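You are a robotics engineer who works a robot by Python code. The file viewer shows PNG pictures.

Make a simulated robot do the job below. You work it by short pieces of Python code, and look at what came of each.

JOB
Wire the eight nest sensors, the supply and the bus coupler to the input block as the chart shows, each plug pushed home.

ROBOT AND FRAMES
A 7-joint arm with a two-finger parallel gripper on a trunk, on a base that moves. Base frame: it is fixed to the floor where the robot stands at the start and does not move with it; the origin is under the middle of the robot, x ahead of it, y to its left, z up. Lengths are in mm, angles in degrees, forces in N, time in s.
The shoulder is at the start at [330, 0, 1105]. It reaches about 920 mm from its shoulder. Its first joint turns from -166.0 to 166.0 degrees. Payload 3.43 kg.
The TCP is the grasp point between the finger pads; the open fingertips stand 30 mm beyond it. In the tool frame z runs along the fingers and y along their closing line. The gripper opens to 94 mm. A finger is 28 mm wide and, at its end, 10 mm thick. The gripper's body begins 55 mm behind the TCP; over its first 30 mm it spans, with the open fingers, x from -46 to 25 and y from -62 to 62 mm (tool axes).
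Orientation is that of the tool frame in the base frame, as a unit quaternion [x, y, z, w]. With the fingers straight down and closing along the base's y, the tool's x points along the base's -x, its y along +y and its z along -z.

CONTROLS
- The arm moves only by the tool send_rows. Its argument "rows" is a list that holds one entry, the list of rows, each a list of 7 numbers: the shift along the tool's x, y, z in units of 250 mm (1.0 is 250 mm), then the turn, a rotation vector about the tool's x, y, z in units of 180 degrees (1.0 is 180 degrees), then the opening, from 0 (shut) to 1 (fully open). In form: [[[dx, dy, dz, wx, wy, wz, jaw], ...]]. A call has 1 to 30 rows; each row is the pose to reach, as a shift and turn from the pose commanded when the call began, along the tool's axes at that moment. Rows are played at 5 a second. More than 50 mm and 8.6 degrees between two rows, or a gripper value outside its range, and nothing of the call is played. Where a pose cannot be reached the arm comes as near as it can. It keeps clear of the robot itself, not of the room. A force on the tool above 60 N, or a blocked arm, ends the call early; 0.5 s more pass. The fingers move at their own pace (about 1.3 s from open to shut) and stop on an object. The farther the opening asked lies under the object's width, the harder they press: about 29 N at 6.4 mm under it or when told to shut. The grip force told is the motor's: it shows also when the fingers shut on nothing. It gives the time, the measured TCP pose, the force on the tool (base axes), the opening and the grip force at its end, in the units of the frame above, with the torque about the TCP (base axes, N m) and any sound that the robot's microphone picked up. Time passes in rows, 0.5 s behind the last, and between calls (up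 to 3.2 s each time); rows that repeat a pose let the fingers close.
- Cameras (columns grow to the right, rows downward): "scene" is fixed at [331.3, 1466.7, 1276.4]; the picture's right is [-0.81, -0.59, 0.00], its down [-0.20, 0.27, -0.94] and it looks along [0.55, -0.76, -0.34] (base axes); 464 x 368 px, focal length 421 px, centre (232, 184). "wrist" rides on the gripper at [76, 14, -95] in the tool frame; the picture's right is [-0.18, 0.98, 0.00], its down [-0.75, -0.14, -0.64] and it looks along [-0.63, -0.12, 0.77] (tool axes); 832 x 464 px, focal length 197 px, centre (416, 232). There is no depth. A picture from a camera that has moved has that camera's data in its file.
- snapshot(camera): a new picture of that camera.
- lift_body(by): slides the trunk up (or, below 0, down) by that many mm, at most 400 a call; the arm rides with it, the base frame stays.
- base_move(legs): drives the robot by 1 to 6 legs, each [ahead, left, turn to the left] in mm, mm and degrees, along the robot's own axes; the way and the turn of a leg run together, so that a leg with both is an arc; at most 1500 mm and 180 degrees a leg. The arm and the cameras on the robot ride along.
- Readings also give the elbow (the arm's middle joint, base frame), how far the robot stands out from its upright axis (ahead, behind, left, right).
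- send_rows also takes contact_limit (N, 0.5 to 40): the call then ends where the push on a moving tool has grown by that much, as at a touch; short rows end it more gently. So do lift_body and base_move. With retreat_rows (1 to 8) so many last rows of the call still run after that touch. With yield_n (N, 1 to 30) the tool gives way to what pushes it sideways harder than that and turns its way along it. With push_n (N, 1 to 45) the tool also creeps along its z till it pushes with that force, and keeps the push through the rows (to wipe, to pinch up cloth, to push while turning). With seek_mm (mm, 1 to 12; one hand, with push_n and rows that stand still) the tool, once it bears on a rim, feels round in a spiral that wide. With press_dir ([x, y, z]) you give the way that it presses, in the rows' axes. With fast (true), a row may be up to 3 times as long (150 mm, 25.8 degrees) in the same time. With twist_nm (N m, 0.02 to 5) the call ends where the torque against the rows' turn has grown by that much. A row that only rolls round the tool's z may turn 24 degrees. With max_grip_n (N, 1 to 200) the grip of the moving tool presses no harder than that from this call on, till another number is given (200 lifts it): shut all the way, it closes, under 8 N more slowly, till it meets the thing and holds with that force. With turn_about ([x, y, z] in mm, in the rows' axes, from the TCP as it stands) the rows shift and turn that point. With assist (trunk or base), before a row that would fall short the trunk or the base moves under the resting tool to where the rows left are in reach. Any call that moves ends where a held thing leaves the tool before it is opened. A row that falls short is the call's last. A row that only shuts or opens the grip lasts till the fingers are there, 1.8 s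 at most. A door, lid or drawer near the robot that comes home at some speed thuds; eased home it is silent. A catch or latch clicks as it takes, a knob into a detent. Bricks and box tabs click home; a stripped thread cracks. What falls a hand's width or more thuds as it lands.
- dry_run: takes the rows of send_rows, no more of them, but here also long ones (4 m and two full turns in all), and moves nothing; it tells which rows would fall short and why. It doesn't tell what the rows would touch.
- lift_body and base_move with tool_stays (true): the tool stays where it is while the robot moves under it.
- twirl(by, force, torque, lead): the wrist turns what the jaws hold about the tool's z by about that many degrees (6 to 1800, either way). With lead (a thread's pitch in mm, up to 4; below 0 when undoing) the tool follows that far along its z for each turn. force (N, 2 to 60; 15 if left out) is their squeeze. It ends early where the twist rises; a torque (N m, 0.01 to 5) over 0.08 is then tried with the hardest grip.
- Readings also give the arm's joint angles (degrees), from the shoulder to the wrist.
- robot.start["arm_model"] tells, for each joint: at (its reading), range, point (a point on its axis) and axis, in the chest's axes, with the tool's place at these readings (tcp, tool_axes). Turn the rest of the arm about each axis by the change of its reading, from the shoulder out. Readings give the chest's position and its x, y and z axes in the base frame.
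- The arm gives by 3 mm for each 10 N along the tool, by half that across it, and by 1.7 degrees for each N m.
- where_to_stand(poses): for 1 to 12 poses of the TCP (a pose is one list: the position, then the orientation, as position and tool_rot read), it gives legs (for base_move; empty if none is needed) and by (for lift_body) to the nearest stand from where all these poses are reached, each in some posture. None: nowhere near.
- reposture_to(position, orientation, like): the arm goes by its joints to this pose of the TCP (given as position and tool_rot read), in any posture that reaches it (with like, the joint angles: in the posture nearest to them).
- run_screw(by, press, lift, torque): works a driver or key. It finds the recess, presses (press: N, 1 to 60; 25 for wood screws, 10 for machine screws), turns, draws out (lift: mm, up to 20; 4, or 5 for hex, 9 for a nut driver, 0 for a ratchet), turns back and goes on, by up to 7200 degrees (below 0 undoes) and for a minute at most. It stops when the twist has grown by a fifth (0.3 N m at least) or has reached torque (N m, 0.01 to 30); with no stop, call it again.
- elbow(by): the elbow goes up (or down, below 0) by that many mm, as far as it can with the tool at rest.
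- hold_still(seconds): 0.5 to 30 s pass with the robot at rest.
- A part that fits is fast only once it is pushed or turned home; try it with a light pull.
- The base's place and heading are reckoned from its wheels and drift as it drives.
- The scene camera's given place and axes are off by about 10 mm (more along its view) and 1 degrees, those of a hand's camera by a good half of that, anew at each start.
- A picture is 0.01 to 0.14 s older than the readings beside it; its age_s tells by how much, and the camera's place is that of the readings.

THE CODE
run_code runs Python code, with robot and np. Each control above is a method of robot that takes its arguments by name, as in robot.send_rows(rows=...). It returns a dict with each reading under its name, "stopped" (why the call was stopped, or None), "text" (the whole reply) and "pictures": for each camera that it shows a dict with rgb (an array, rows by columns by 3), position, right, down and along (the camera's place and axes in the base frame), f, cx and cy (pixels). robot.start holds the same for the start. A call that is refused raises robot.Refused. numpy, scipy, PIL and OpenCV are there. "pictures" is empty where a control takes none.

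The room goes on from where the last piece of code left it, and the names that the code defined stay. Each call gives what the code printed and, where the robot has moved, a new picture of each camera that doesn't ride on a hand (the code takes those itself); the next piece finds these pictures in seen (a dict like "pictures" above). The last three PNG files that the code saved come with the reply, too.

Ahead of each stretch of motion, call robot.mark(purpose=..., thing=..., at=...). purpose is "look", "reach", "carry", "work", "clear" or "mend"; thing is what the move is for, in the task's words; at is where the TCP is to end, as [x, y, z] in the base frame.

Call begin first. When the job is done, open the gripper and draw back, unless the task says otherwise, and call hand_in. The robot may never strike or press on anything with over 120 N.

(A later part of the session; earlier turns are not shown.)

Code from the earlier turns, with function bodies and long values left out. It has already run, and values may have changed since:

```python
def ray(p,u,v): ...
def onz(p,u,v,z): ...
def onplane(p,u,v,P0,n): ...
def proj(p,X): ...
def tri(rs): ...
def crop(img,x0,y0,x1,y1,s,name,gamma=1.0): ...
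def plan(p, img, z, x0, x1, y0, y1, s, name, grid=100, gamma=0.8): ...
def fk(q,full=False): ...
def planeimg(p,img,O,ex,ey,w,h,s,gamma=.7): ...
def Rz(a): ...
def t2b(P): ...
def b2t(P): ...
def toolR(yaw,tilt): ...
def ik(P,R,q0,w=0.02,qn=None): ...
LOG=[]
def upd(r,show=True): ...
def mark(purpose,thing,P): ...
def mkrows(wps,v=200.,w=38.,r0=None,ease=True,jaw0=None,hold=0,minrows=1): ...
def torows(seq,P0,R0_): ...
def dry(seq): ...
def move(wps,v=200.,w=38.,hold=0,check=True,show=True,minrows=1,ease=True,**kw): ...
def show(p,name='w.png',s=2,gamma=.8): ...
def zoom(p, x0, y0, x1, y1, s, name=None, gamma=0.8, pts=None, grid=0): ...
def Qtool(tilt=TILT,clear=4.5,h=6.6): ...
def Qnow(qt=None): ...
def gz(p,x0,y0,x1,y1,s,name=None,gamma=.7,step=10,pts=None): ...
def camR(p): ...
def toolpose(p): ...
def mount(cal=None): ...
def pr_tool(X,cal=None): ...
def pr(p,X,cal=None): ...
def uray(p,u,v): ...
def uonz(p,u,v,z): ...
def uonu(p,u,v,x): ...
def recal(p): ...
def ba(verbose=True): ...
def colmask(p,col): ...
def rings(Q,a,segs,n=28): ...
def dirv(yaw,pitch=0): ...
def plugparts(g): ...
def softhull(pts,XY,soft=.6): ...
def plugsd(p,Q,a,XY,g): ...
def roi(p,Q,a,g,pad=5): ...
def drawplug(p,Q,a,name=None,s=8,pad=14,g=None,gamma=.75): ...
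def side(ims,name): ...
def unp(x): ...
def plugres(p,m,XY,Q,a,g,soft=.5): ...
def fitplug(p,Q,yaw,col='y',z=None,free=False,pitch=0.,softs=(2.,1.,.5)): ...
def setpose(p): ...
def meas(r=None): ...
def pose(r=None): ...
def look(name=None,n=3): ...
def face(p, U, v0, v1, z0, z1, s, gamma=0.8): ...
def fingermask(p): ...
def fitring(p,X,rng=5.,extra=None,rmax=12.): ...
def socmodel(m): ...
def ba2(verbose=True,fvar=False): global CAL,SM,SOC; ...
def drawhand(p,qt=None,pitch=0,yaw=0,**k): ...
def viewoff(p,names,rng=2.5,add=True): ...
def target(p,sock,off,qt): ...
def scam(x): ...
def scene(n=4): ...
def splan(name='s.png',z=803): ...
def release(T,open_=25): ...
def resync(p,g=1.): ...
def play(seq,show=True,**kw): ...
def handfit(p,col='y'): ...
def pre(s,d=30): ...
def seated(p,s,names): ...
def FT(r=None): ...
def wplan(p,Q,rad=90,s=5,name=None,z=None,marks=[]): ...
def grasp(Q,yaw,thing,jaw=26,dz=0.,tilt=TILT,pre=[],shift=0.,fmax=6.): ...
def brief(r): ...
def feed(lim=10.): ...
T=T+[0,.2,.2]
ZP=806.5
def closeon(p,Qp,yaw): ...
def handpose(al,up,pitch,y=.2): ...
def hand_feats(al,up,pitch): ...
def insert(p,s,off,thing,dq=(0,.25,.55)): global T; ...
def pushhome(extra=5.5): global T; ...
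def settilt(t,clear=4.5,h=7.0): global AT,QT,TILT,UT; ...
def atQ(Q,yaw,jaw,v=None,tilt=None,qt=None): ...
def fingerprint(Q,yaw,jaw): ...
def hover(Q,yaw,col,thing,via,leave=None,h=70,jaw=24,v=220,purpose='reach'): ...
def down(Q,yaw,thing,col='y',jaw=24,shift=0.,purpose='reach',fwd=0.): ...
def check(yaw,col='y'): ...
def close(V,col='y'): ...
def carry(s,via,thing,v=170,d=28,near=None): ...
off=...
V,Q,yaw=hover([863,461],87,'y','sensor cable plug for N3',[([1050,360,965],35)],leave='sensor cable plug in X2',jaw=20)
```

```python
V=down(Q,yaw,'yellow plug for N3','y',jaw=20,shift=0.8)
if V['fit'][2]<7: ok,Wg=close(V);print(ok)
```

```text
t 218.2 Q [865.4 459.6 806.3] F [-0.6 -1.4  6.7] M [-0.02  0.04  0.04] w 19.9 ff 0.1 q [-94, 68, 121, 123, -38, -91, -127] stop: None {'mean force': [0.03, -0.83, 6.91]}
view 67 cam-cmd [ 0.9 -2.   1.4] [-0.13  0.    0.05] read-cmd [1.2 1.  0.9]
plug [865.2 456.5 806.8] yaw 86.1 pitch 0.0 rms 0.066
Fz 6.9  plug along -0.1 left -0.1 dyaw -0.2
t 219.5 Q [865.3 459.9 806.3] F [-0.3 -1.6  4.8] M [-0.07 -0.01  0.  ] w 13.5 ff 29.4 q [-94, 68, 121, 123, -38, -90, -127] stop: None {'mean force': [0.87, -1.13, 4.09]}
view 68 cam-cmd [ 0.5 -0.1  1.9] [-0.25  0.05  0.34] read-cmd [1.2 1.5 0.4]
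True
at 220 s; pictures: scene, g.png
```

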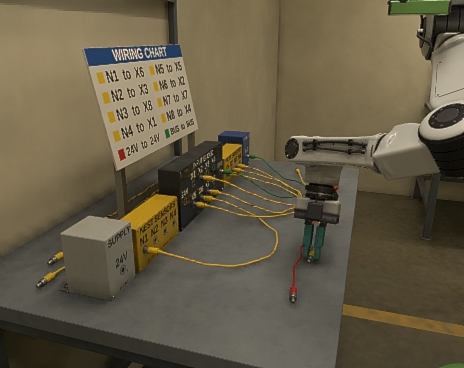

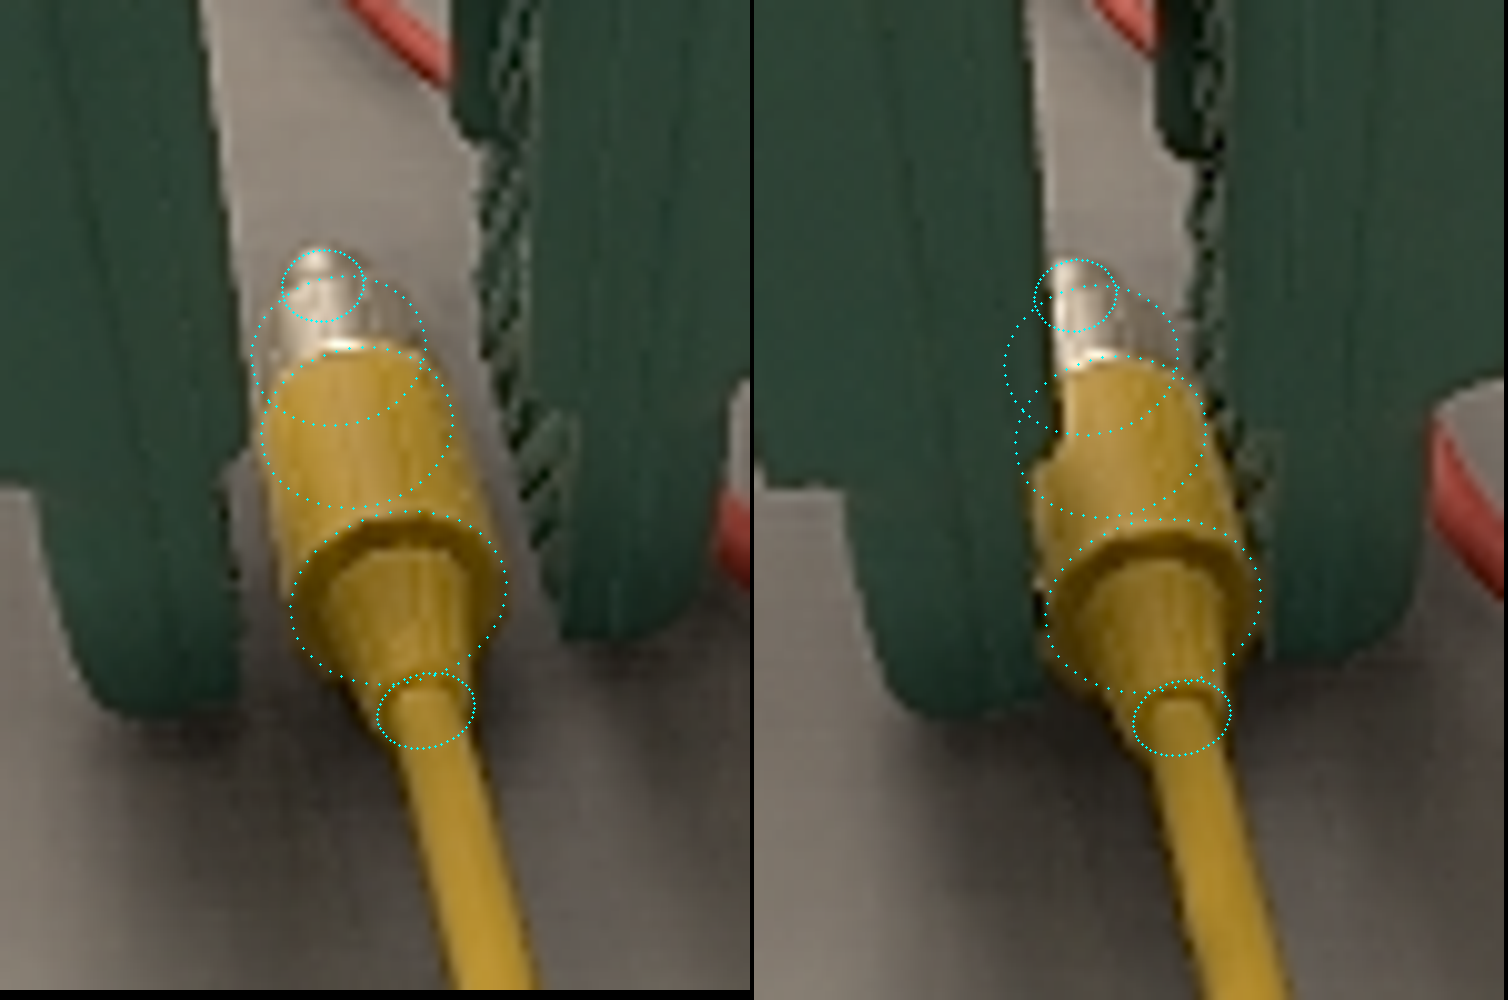

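```python
last=None
for l in LOG:
    w=l.get('width');ff=l.get('finger_force',l.get('grip force',None))
    if w is not None and w<16:
        print(round(l.get('time',0),1),round(w,2),np.round(l['force'],1),np.round(b2t(l['position']),0),l.get('heard'))
print(LOG[-1].keys())
```

```text
0 13.3 [-0.3 -0.9  1. ] [1024.  734.  833.] None
0 13.2 [0.3 0.6 0.2] [1136.  593.  873.] None
0 13.2 [-0.2 -2.6  0. ] [1163.  596.  871.] None
0 13.2 [-14.7  -8.9   2.4] [1170.  597.  870.] snap
0 13.2 [-1.4 -2.6 -0.9] [1169.  597.  870.] None
0 13.2 [ 3.5  1.1 -2.4] [1169.  597.  870.] None
0 13.6 [-0.4  0.   1.2] [1116.   18.  833.] None
0 13.6 [ 0.1 -0.6  0.4] [1146.  271.  873.] None
0 13.6 [-1.5  1.6  0.5] [1170.  270.  871.] None
0 13.6 [-12.3  -3.7   1.6] [1176.  270.  872.] snap
0 13.6 [3.3 0.1 0.6] [1175.  270.  872.] None
0 13.6 [0.4 1.9 4.1] [1002.  -47.  833.] None
0 13.6 [ 0.2  1.1 -0.9] [1150.  109.  900.] None
0 13.5 [-2.   0.2  1.1] [1172.  109.  901.] None
0 13.5 [-17.7  -3.1   2.9] [1176.  109.  901.] snap
0 13.5 [ 1.6  0.1 -1.9] [1176.  109.  901.] None
0 13.5 [0.7 1.1 4.9] [978.  33. 832.] None
0 13.5 [ 0.   0.6 -0.1] [1151.   36.  870.] None
0 13.5 [0.5 0.8 1.4] [1171.   36.  871.] None
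0 13.5 [-7.1  0.3  3.4] [1174.   36.  871.] None
0 13.5 [-8.5 -2.8  0.1] [1179.   36.  871.] snap
0 13.5 [ 2.1 -1.9  0.3] [1179.   36.  871.] None
0 13.4 [-0.8 -0.6  0.9] [971. 574. 833.] None
0 13.6 [-1.1 -0.6 -0.7] [1145.  321.  869.] None
0 13.6 [ 0.2  0.2 -0.5] [1136.  322.  840.] None
0 14.4 [ 1.2 -0.1  3.6] [1138.  321.  837.] None
0 13.6 [-0.5  0.1  1.7] [1138.  322.  833.] None
0 13.6 [-0.2  0.4 -0.7] [1146.  321.  869.] None
0 13.6 [-7.3 -3.6  2.4] [1171.  322.  870.] None
0 13.6 [-13.7  -4.8   2.1] [1175.  323.  871.] snap
0 13.6 [ 2.9 -1.1  0.6] [1174.  323.  870.] None
0 13.6 [ 0.3 -1.3  0.3] [998. 573. 834.] None
0 13.6 [-0.5 -0.7 -0.3] [ 997.  121. 1074.] None
0 13.6 [-0.1  0.  -0.8] [ 957. -170.  977.] None
0 13.6 [-0.4 -0.1 -0.9] [1156. -197.  870.] None
0 13.6 [-1.1  1.   1. ] [1175. -197.  871.] None
0 13.6 [-22.2   0.7   7.4] [1181. -197.  873.] snap
0 13.6 [1.2 1.3 0.9] [1179. -196.  871.] None
0 13.6 [4.3 2.  0.9] [1179. -196.  870.] None
0 13.5 [ 0.1 -0.8  1.1] [916. 421. 832.] None
0 13.4 [-0.4 -0.3 -0.3] [1149.  218.  871.] None
0 13.5 [-1.  -0.8  0.1] [1171.  218.  871.] None
0 13.4 [-13.4  -3.4   3. ] [1176.  218.  872.] snap
0 13.5 [ 2.9 -0.7 -0.5] [1176.  218.  871.] None
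0 13.3 [ 0.2 -0.3  0.9] [ 965. -211.  833.] None
0 0.1 [-0.4  0.2  0.4] [1016. -130.  918.] None
0 14.0 [-1.9  2.   7. ] [ 978. -205.  833.] None
0 13.9 [-0.6  0.2 -1. ] [1154.  -60.  871.] None
0 13.9 [-8.1 -0.3  1.7] [1178.  -61.  871.] None
0 13.9 [-9.6 -3.2 -0.8] [1183.  -60.  871.] snap
0 13.9 [ 2.9 -1.4 -2.6] [1182.  -60.  871.] None
0 13.8 [0.9 0.3 0.5] [ 897. -253.  833.] None
0 13.8 [-0.7 -0.2 -0.8] [1153.  -12.  871.] None
0 13.8 [-7.9 -2.4 -0.7] [1177.  -12.  871.] None
0 13.8 [-16.5  -1.8   3.9] [1182.  -12.  871.] snap
0 13.8 [ 3.3  0.2 -0.7] [1182.  -12.  870.] None
0 13.8 [ 0.9 -1.3  3.9] [920. 394. 833.] None
0 13.7 [ 0.3  0.6 -0.2] [1148.  269.  930.] None
0 13.7 [-1.4  0.  -2.1] [1172.  270.  930.] None
0 13.7 [-11.7  -4.1  -1.2] [1178.  269.  931.] snap
0 13.7 [ 3.2  1.9 -3. ] [1178.  269.  931.] None
0 13.5 [ 0.2 -1.6  4.8] [864. 432. 832.] None
dict_keys(['stopped', 'text', 'time_s', 'position', 'tool_rot', 'force', 'mean force', 'ft_torque', 'width', 'finger_force', 'joint angles', 'elbow', "joints allow a turn about the tool's z of", 'trunk travel left (down, up)', 'robot x, y, heading', 'stands out', 'chest position', 'chest axes'])
at 220 s; pictures: none, as the robot has not moved
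```

```python
V,off=carry('N3',[([863,480,845],86),([850,600,880],86),([855,712,885],78),([960,690,895],45),([1075,560,880],14)],'yellow plug for N3',near=['N2','N3','N4'])
print(off)
```

```text
t 224.6 Q [1173.2  499.6  844.8] F [-0.5  0.2 -0.8] M [-0.01  0.03  0.01] w 13.4 ff 28.7 q [-70, 78, 110, 76, -78, -48, -13] stop: None 
view 69 cam-cmd [ 0.5  0.1 -0.6] [-0.12 -0.12 -0.08] read-cmd [ 0.7 -0.3  0.5]
   N2 [ 0.  -0.8  0.3] 0.05;   N3 [ 0.  -0.7  0.3] 0.08;   N4 [ 0.  -0.7  0.3] 0.09;
[ 0.         -0.67697291  0.28456306]
at 225 s; pictures: scene, w.png, s.png, a.png
```

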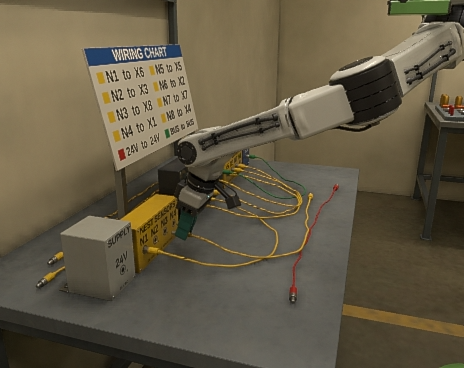

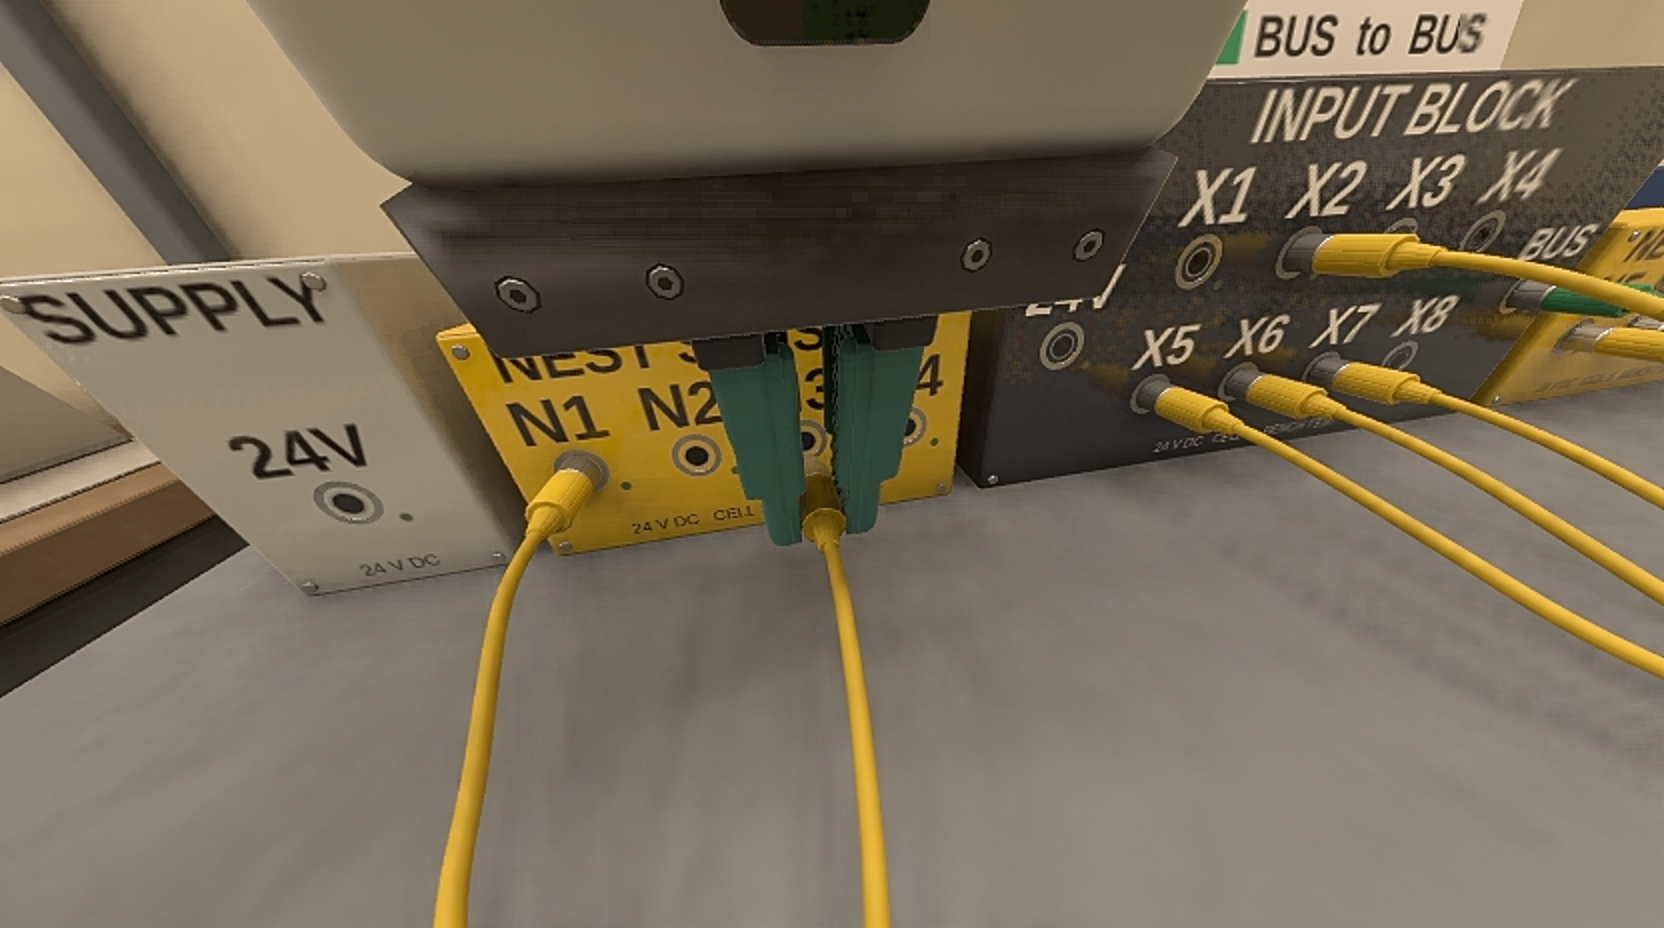

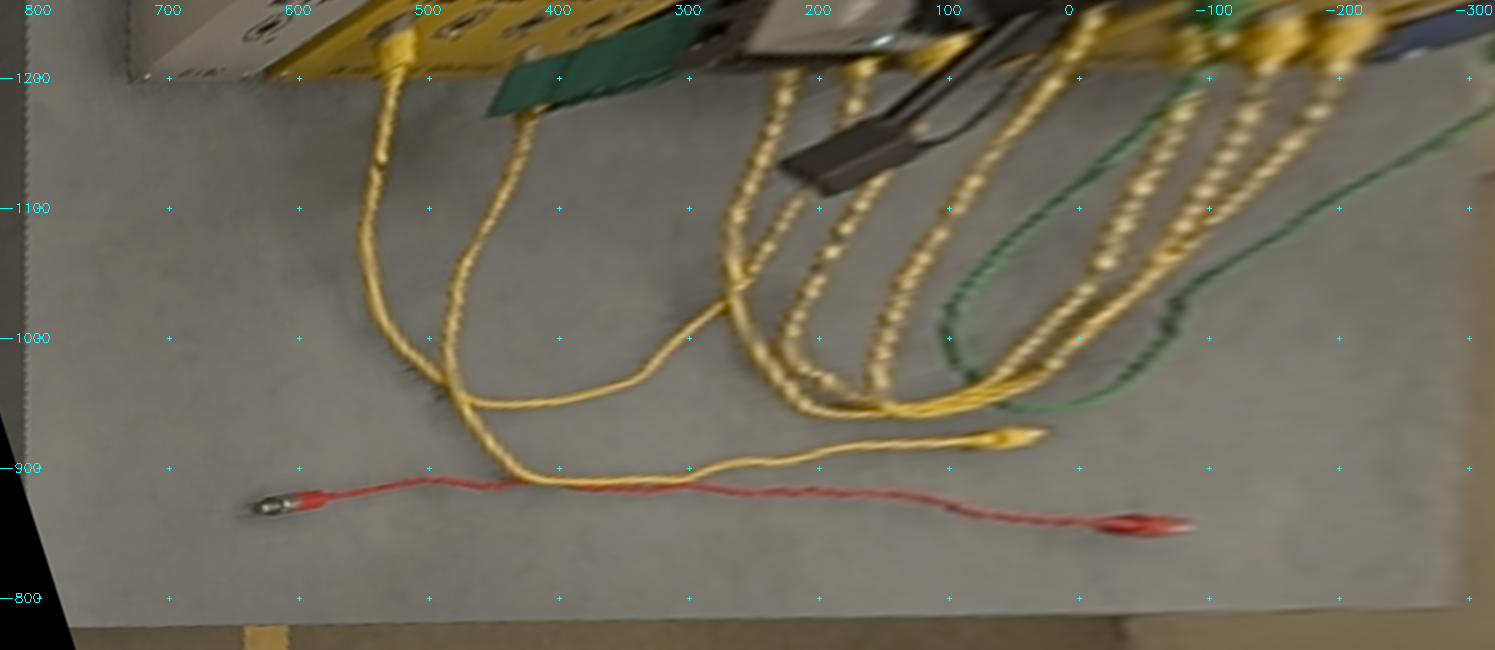

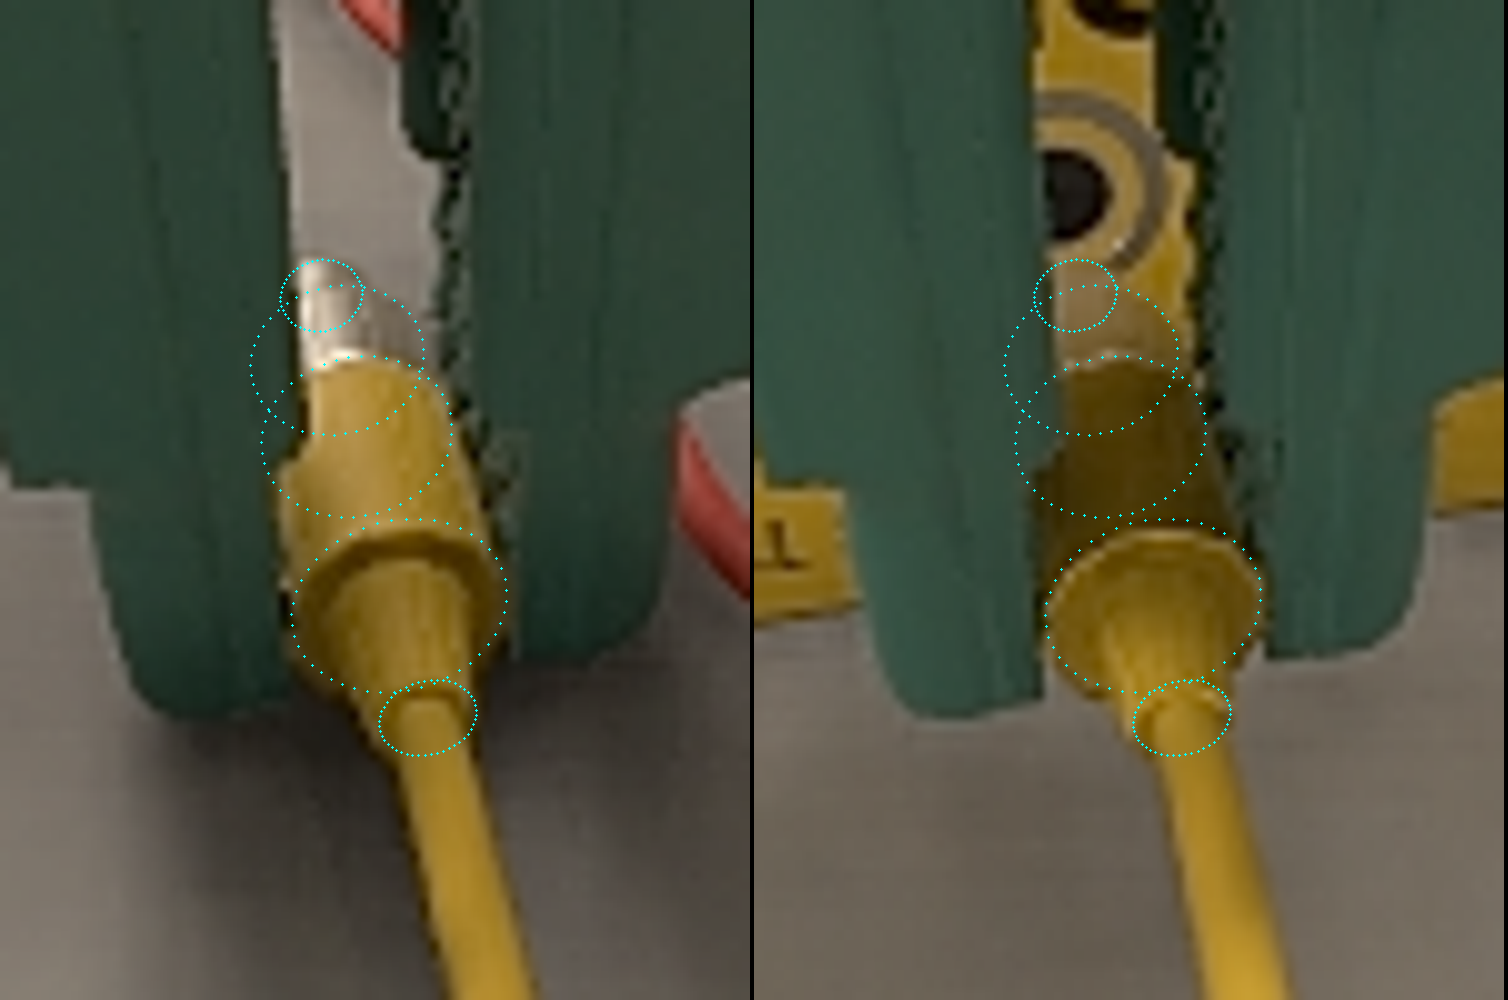

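```python
ok=insert(V,'N3',off,'yellow plug into N3',dq=(0,.2,.3));print(ok)
V2=look('inN3');seated(V2,'N3',['N2','N4']);show(V2);splan()
```

```text
T [1200.2  499.6  844.8]
t 227.2 Q [1196.2  501.5  845. ] F [-6.6 -0.8  2.5] M [-0.01  0.07 -0.04] w 13.4 ff 28.5 q [-66, 76, 108, 70, -79, -49, -10] stop: None 
depth -3.9
t 228.3 Q [1201.6  500.7  845. ] F [-12.7  -2.8   2.8] M [-0.05  0.16 -0.07] w 13.4 ff 28.8 q [-66, 76, 107, 68, -80, -50, -9] stop: None {'heard': 'snap'}
t 229.0 Q [1201.6  500.7  844.9] F [ 5.4  0.9 -2.2] M [ 0.02 -0.01 -0.05] w 13.4 ff 28.5 q [-66, 76, 107, 69, -79, -49, -9] stop: None {'mean force': [4.56, 1.47, -2.72]}
True
view 70 cam-cmd [ 3.1  1.9 -0.4] [-0.06 -0.33  0.02] read-cmd [ 2.4  1.4 -0.4]
   N2 [0.  0.6 1.4] 0.05;   N4 [0.  1.4 1.4] 0.05;
seat offset along,left,up [-1.9  0.3  0.7]
at 229 s; pictures: scene, w.png, s.png
```

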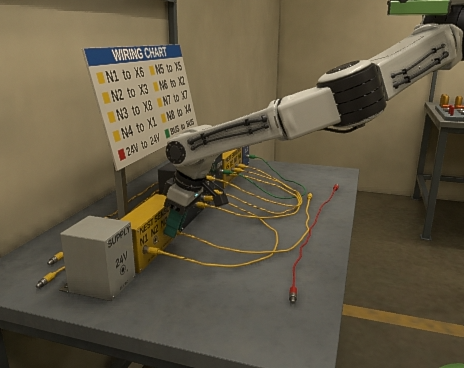

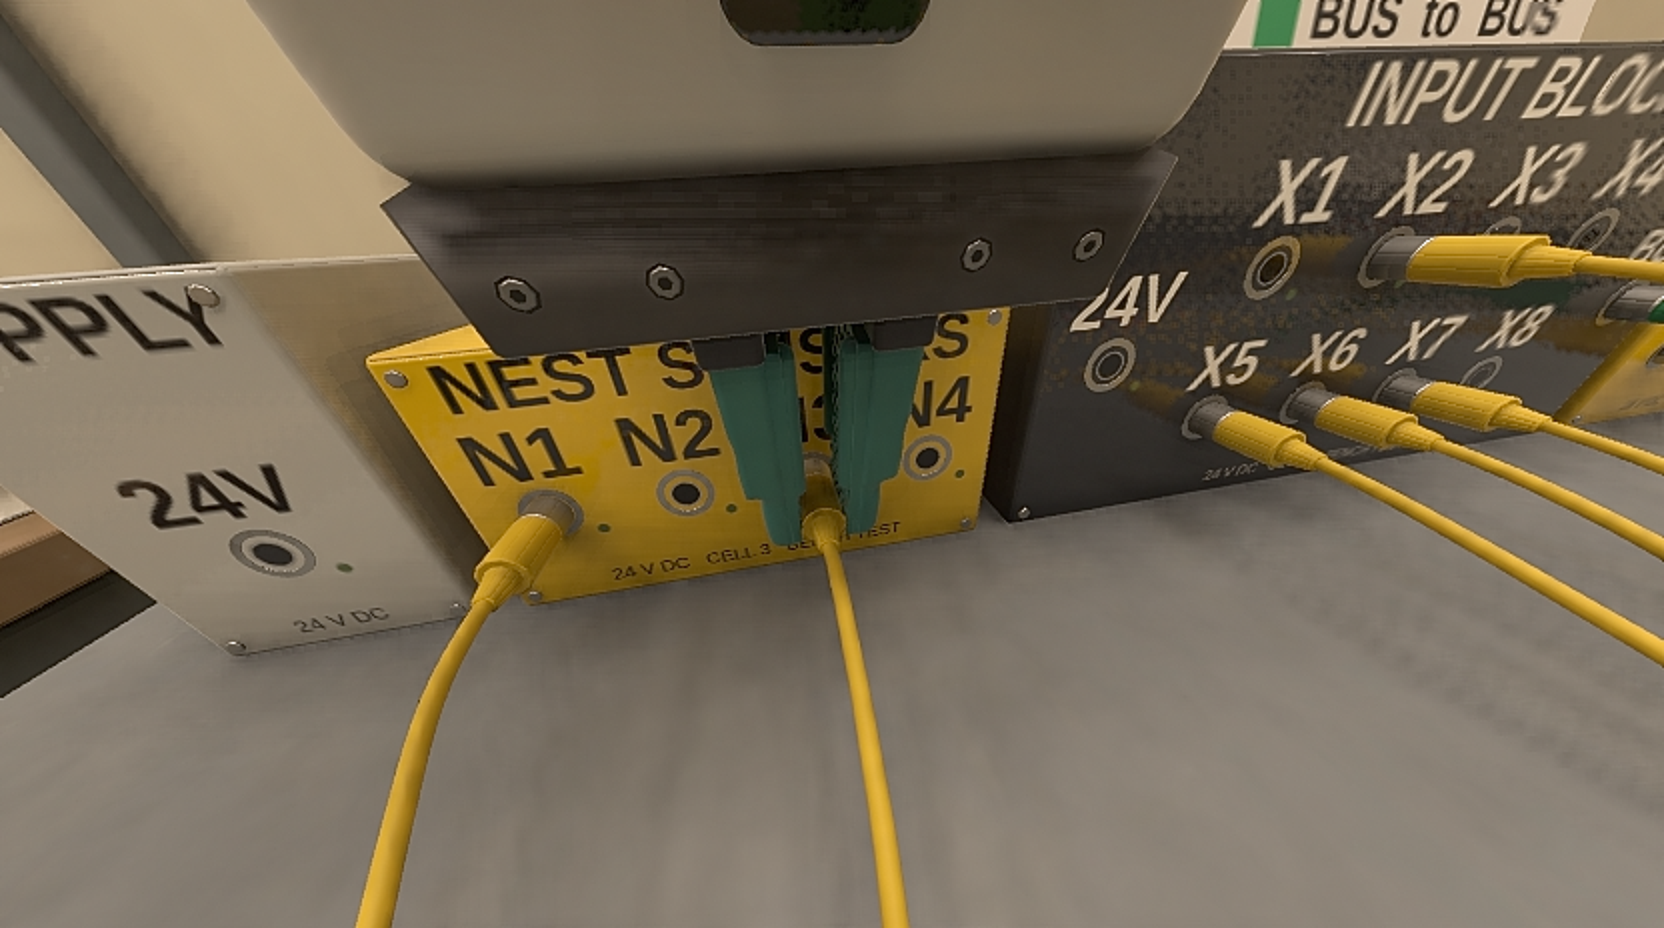

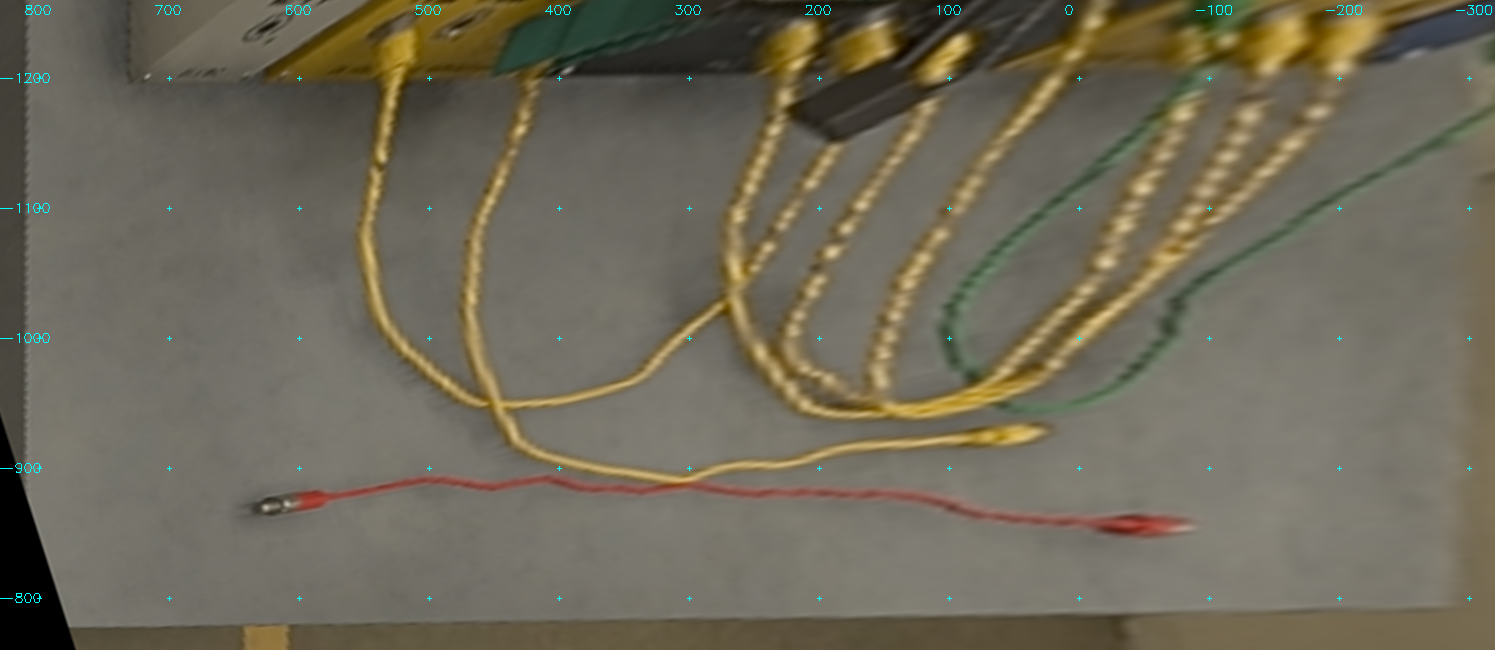

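```python
def hover(Q,yaw,col,thing,via,leave=None,h=70,jaw=24,v=220,purpose='reach',tilt=None):
    w0=[]
    if leave:
        mark('clear',leave,pose()[0]-pose()[1][:,2]*45);w0=release(T)
    if tilt is not None: settilt(tilt)
    wps=w0+[atQ(p_,y_,26) for p_,y_ in via]+[atQ(np.r_[Q[:2],ZP+h]-dirv(yaw)*10,yaw,26)]
    mark(purpose,thing,wps[-1][0])
    r=move(wps,v=v)
    V=look(thing);resync(V);show(V);splan()
    Q,yaw,_=fitplug(V,Q,yaw,col,softs=(4.,2.,1.,.5))
    side([drawplug(V,Q,dirv(yaw)),wplan(V,Q-dirv(yaw)*20,70,5,marks=fingerprint(Q,yaw,jaw))],'a.png')
    return V,Q,yaw
V,Q,yaw=hover(np.array([927,38,ZP]),-86,'y','yellow plug for X8',via=[([1110,450,925],-8),([1000,240,935],-48)],leave='plug in N3',jaw=21,tilt=25)
```

```text
t 230.2 Q [1201.8  501.3  845.3] F [0.7 0.5 0.1] M [-0.   -0.01  0.01] w 24.6 ff 0.0 q [-66, 77, 108, 69, -80, -49, -9] stop: None 
t 233.8 Q [925.9  49.6 876.5] F [ 0.4  0.2 -0.1] M [ 0.01 -0.   -0.02] w 25.7 ff 0.1 q [-48, 72, 113, 120, -66, -56, 9] stop: None 
view 71 cam-cmd [ 0.9  0.3 -2.3] [ 0.44 -0.2   0.22] read-cmd [-0.5  1.4  0.2]
plug [929.6  41.4 806.5] yaw -85.5 pitch 0.0 rms 0.088
at 234 s; pictures: scene, w.png, s.png, a.png
```

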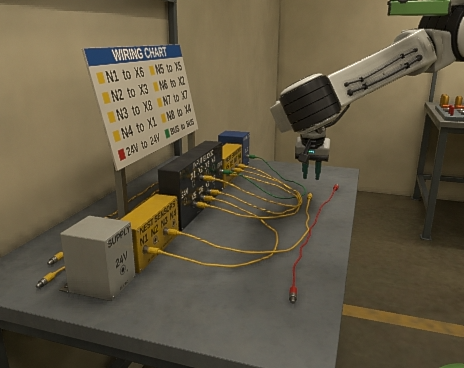

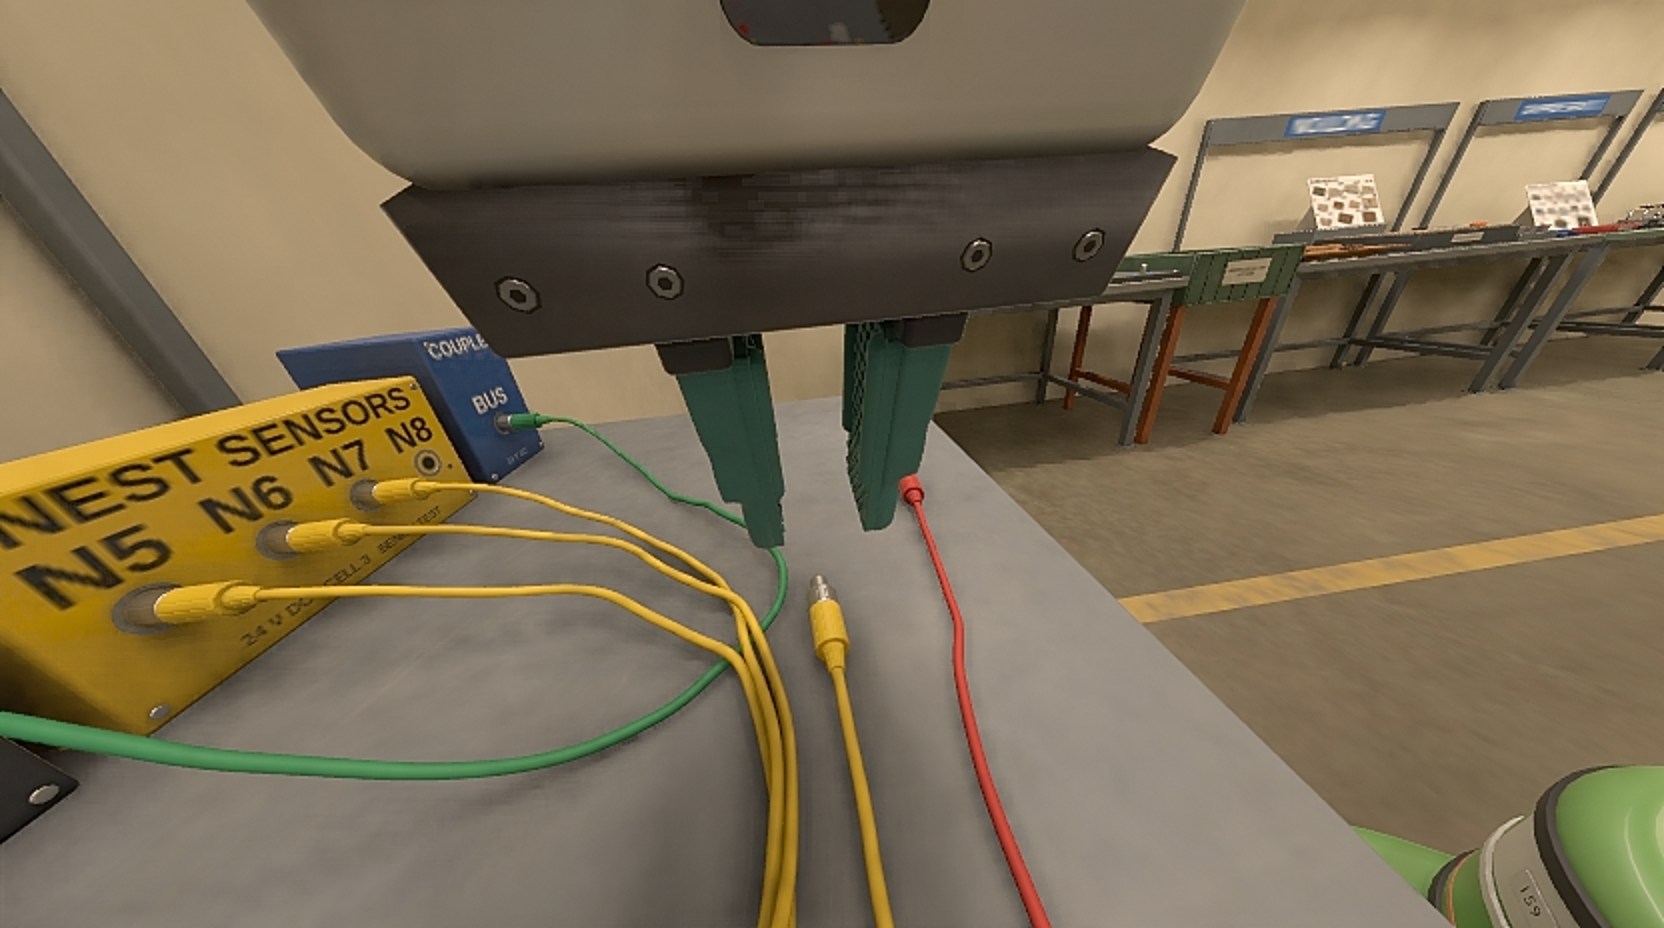

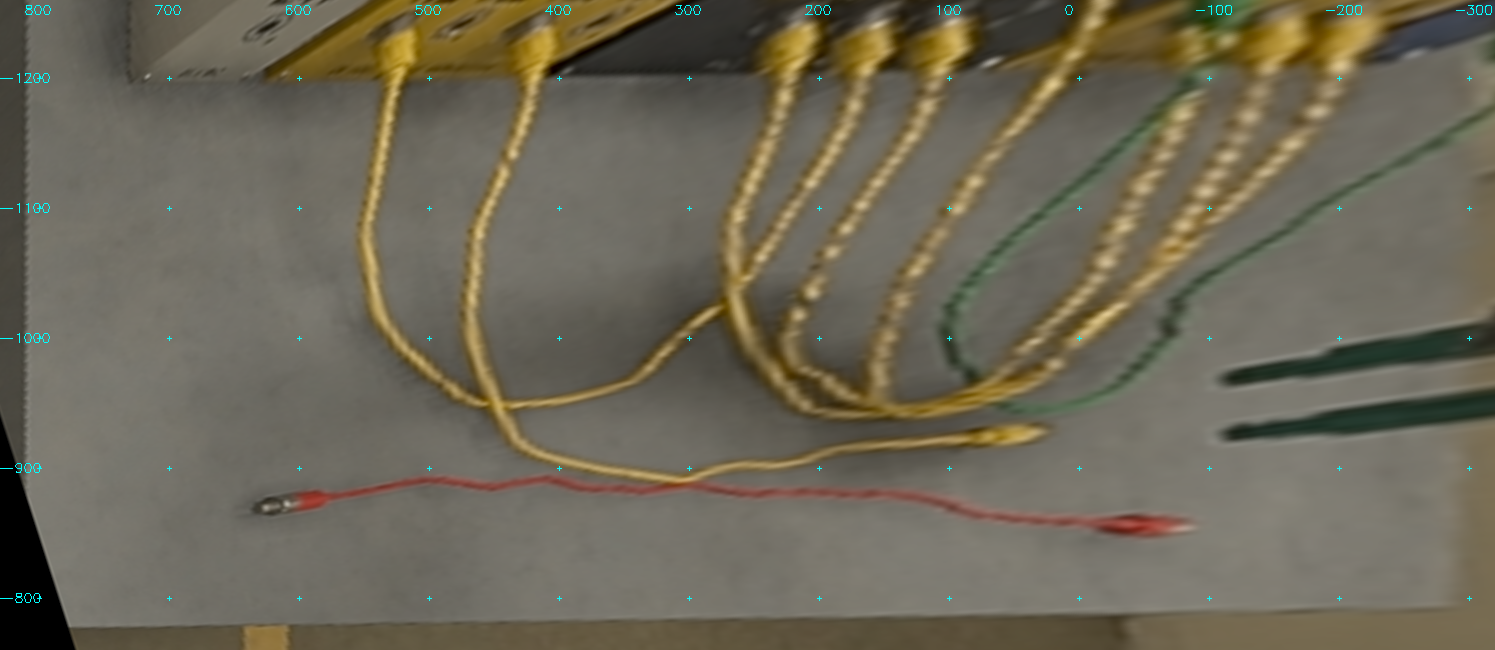

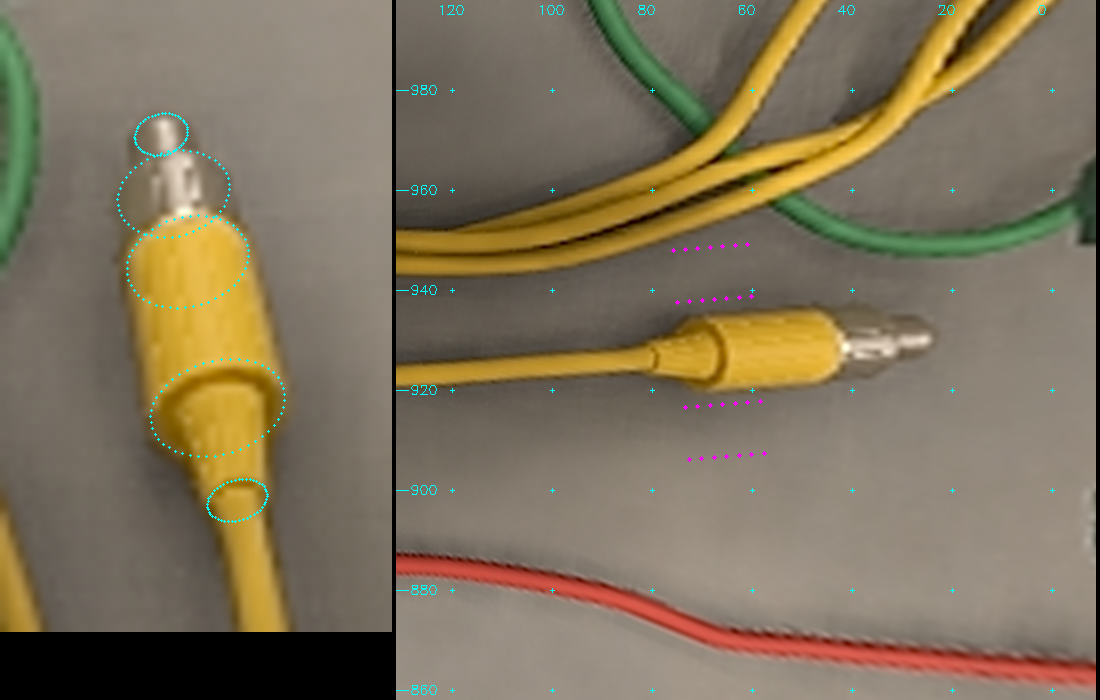

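```python
V=down(Q,yaw,'yellow plug for X8','y',jaw=20,shift=-0.7)
if V['fit'][2]<7: ok,Wg=close(V);print(ok)
```

```text
t 235.7 Q [929.9  40.9 806.3] F [0.  1.7 1.8] M [ 0.04 -0.03  0.01] w 19.4 ff 0.3 q [-47, 66, 119, 112, -62, -51, 13] stop: None {'mean force': [0.09, 1.31, 1.26]}
view 72 cam-cmd [ 2.2 -0.9  1.5] [-0.22  0.01 -0.  ] read-cmd [ 1.1 -0.4  0.8]
plug [929.8  41.3 807.1] yaw -85.5 pitch 0.0 rms 0.173
Fz 1.3  plug along -1.1 left -1.1 dyaw 0.1
t 237.0 Q [930.1  40.4 807.1] F [ 1.  -0.2  3. ] M [ 0.01 -0.08  0.02] w 13.6 ff 29.5 q [-48, 66, 119, 112, -61, -51, 13] stop: None {'mean force': [1.88, -0.34, 3.77]}
view 73 cam-cmd [ 2.7 -1.4  1.4] [-0.21 -0.02 -0.2 ] read-cmd [ 2.5 -1.8  1.4]
True
at 237 s; pictures: scene, g.png
```

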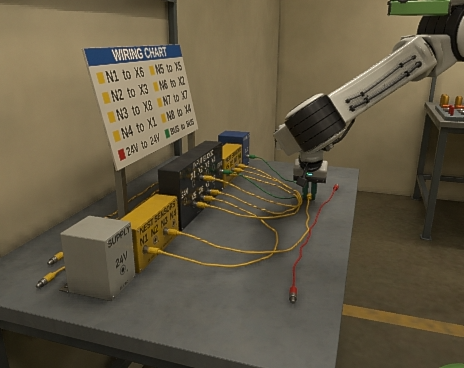

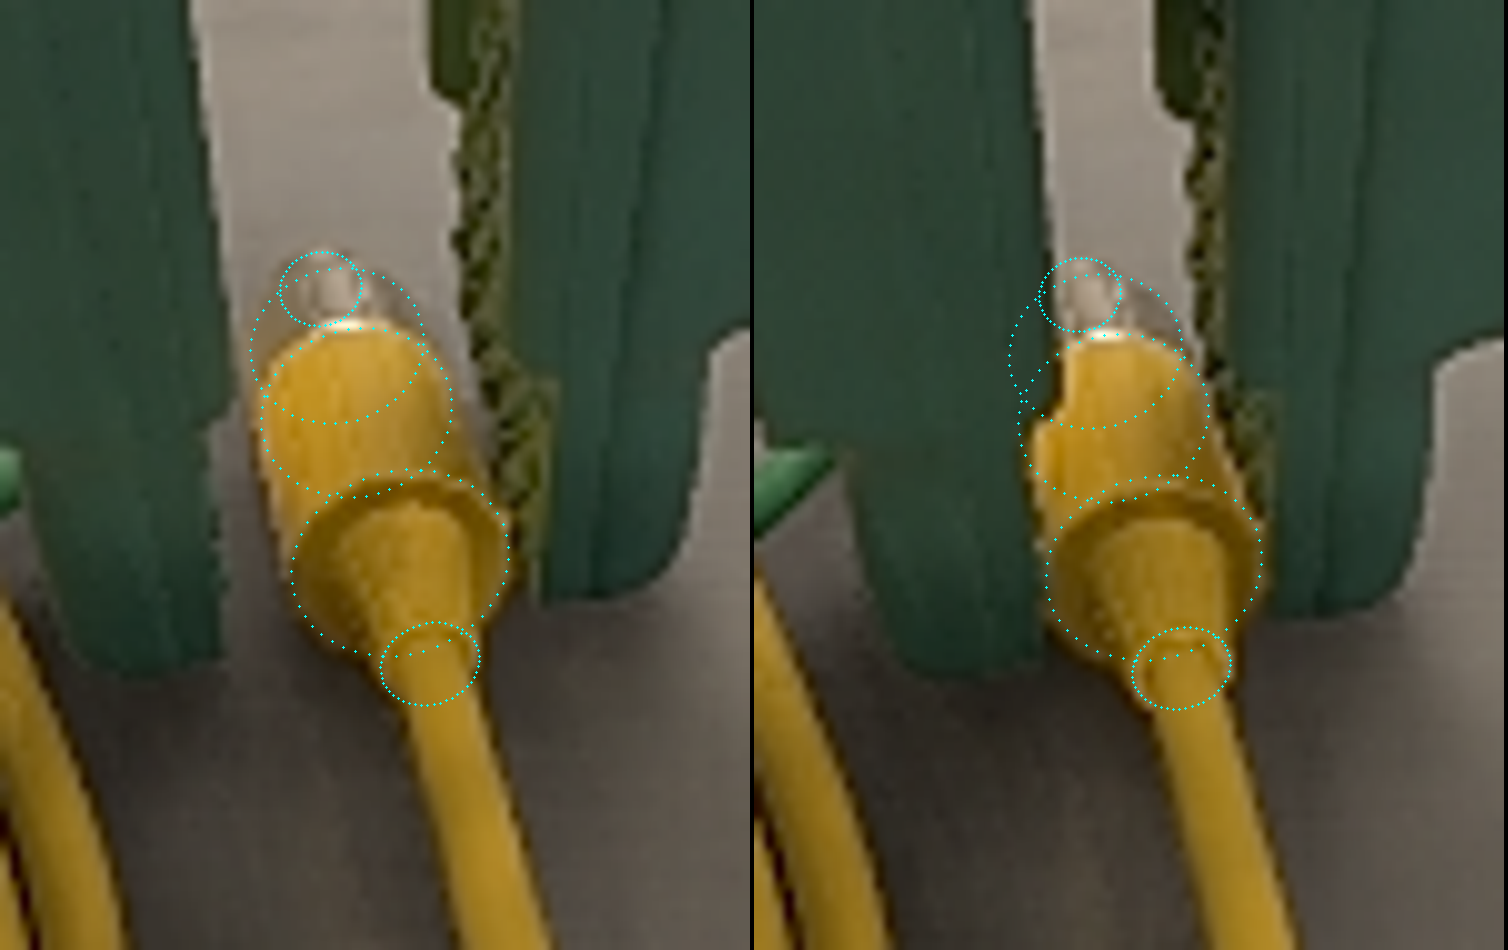

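```python
V,off=carry('X8',[([931,48,850],-84),([990,100,895],-50),([1085,155,880],-12)],'yellow plug for X8',near=['X3','X4','X8'])
print(off)
```

```text
t 240.8 Q [1179.9  164.8  843.8] F [ 0.8 -0.8  0.4] M [ 0.   -0.03 -0.04] w 13.6 ff 29.1 q [-44, 56, 90, 95, -37, -77, -52] stop: None 
view 74 cam-cmd [ 1.2 -1.2 -1. ] [-0.23  0.43 -0.09] read-cmd [ 1.4 -0.9 -0.2]
   X3 [ 0.  -1.4  2.5] 0.84;   X4 [ 0.   0.8 -9.1] 0.68;   X8 [ 0.  -0.4  0.3] 0.2;
[ 0.         -0.4102624   0.32750909]
at 241 s; pictures: scene, w.png, s.png, a.png
```

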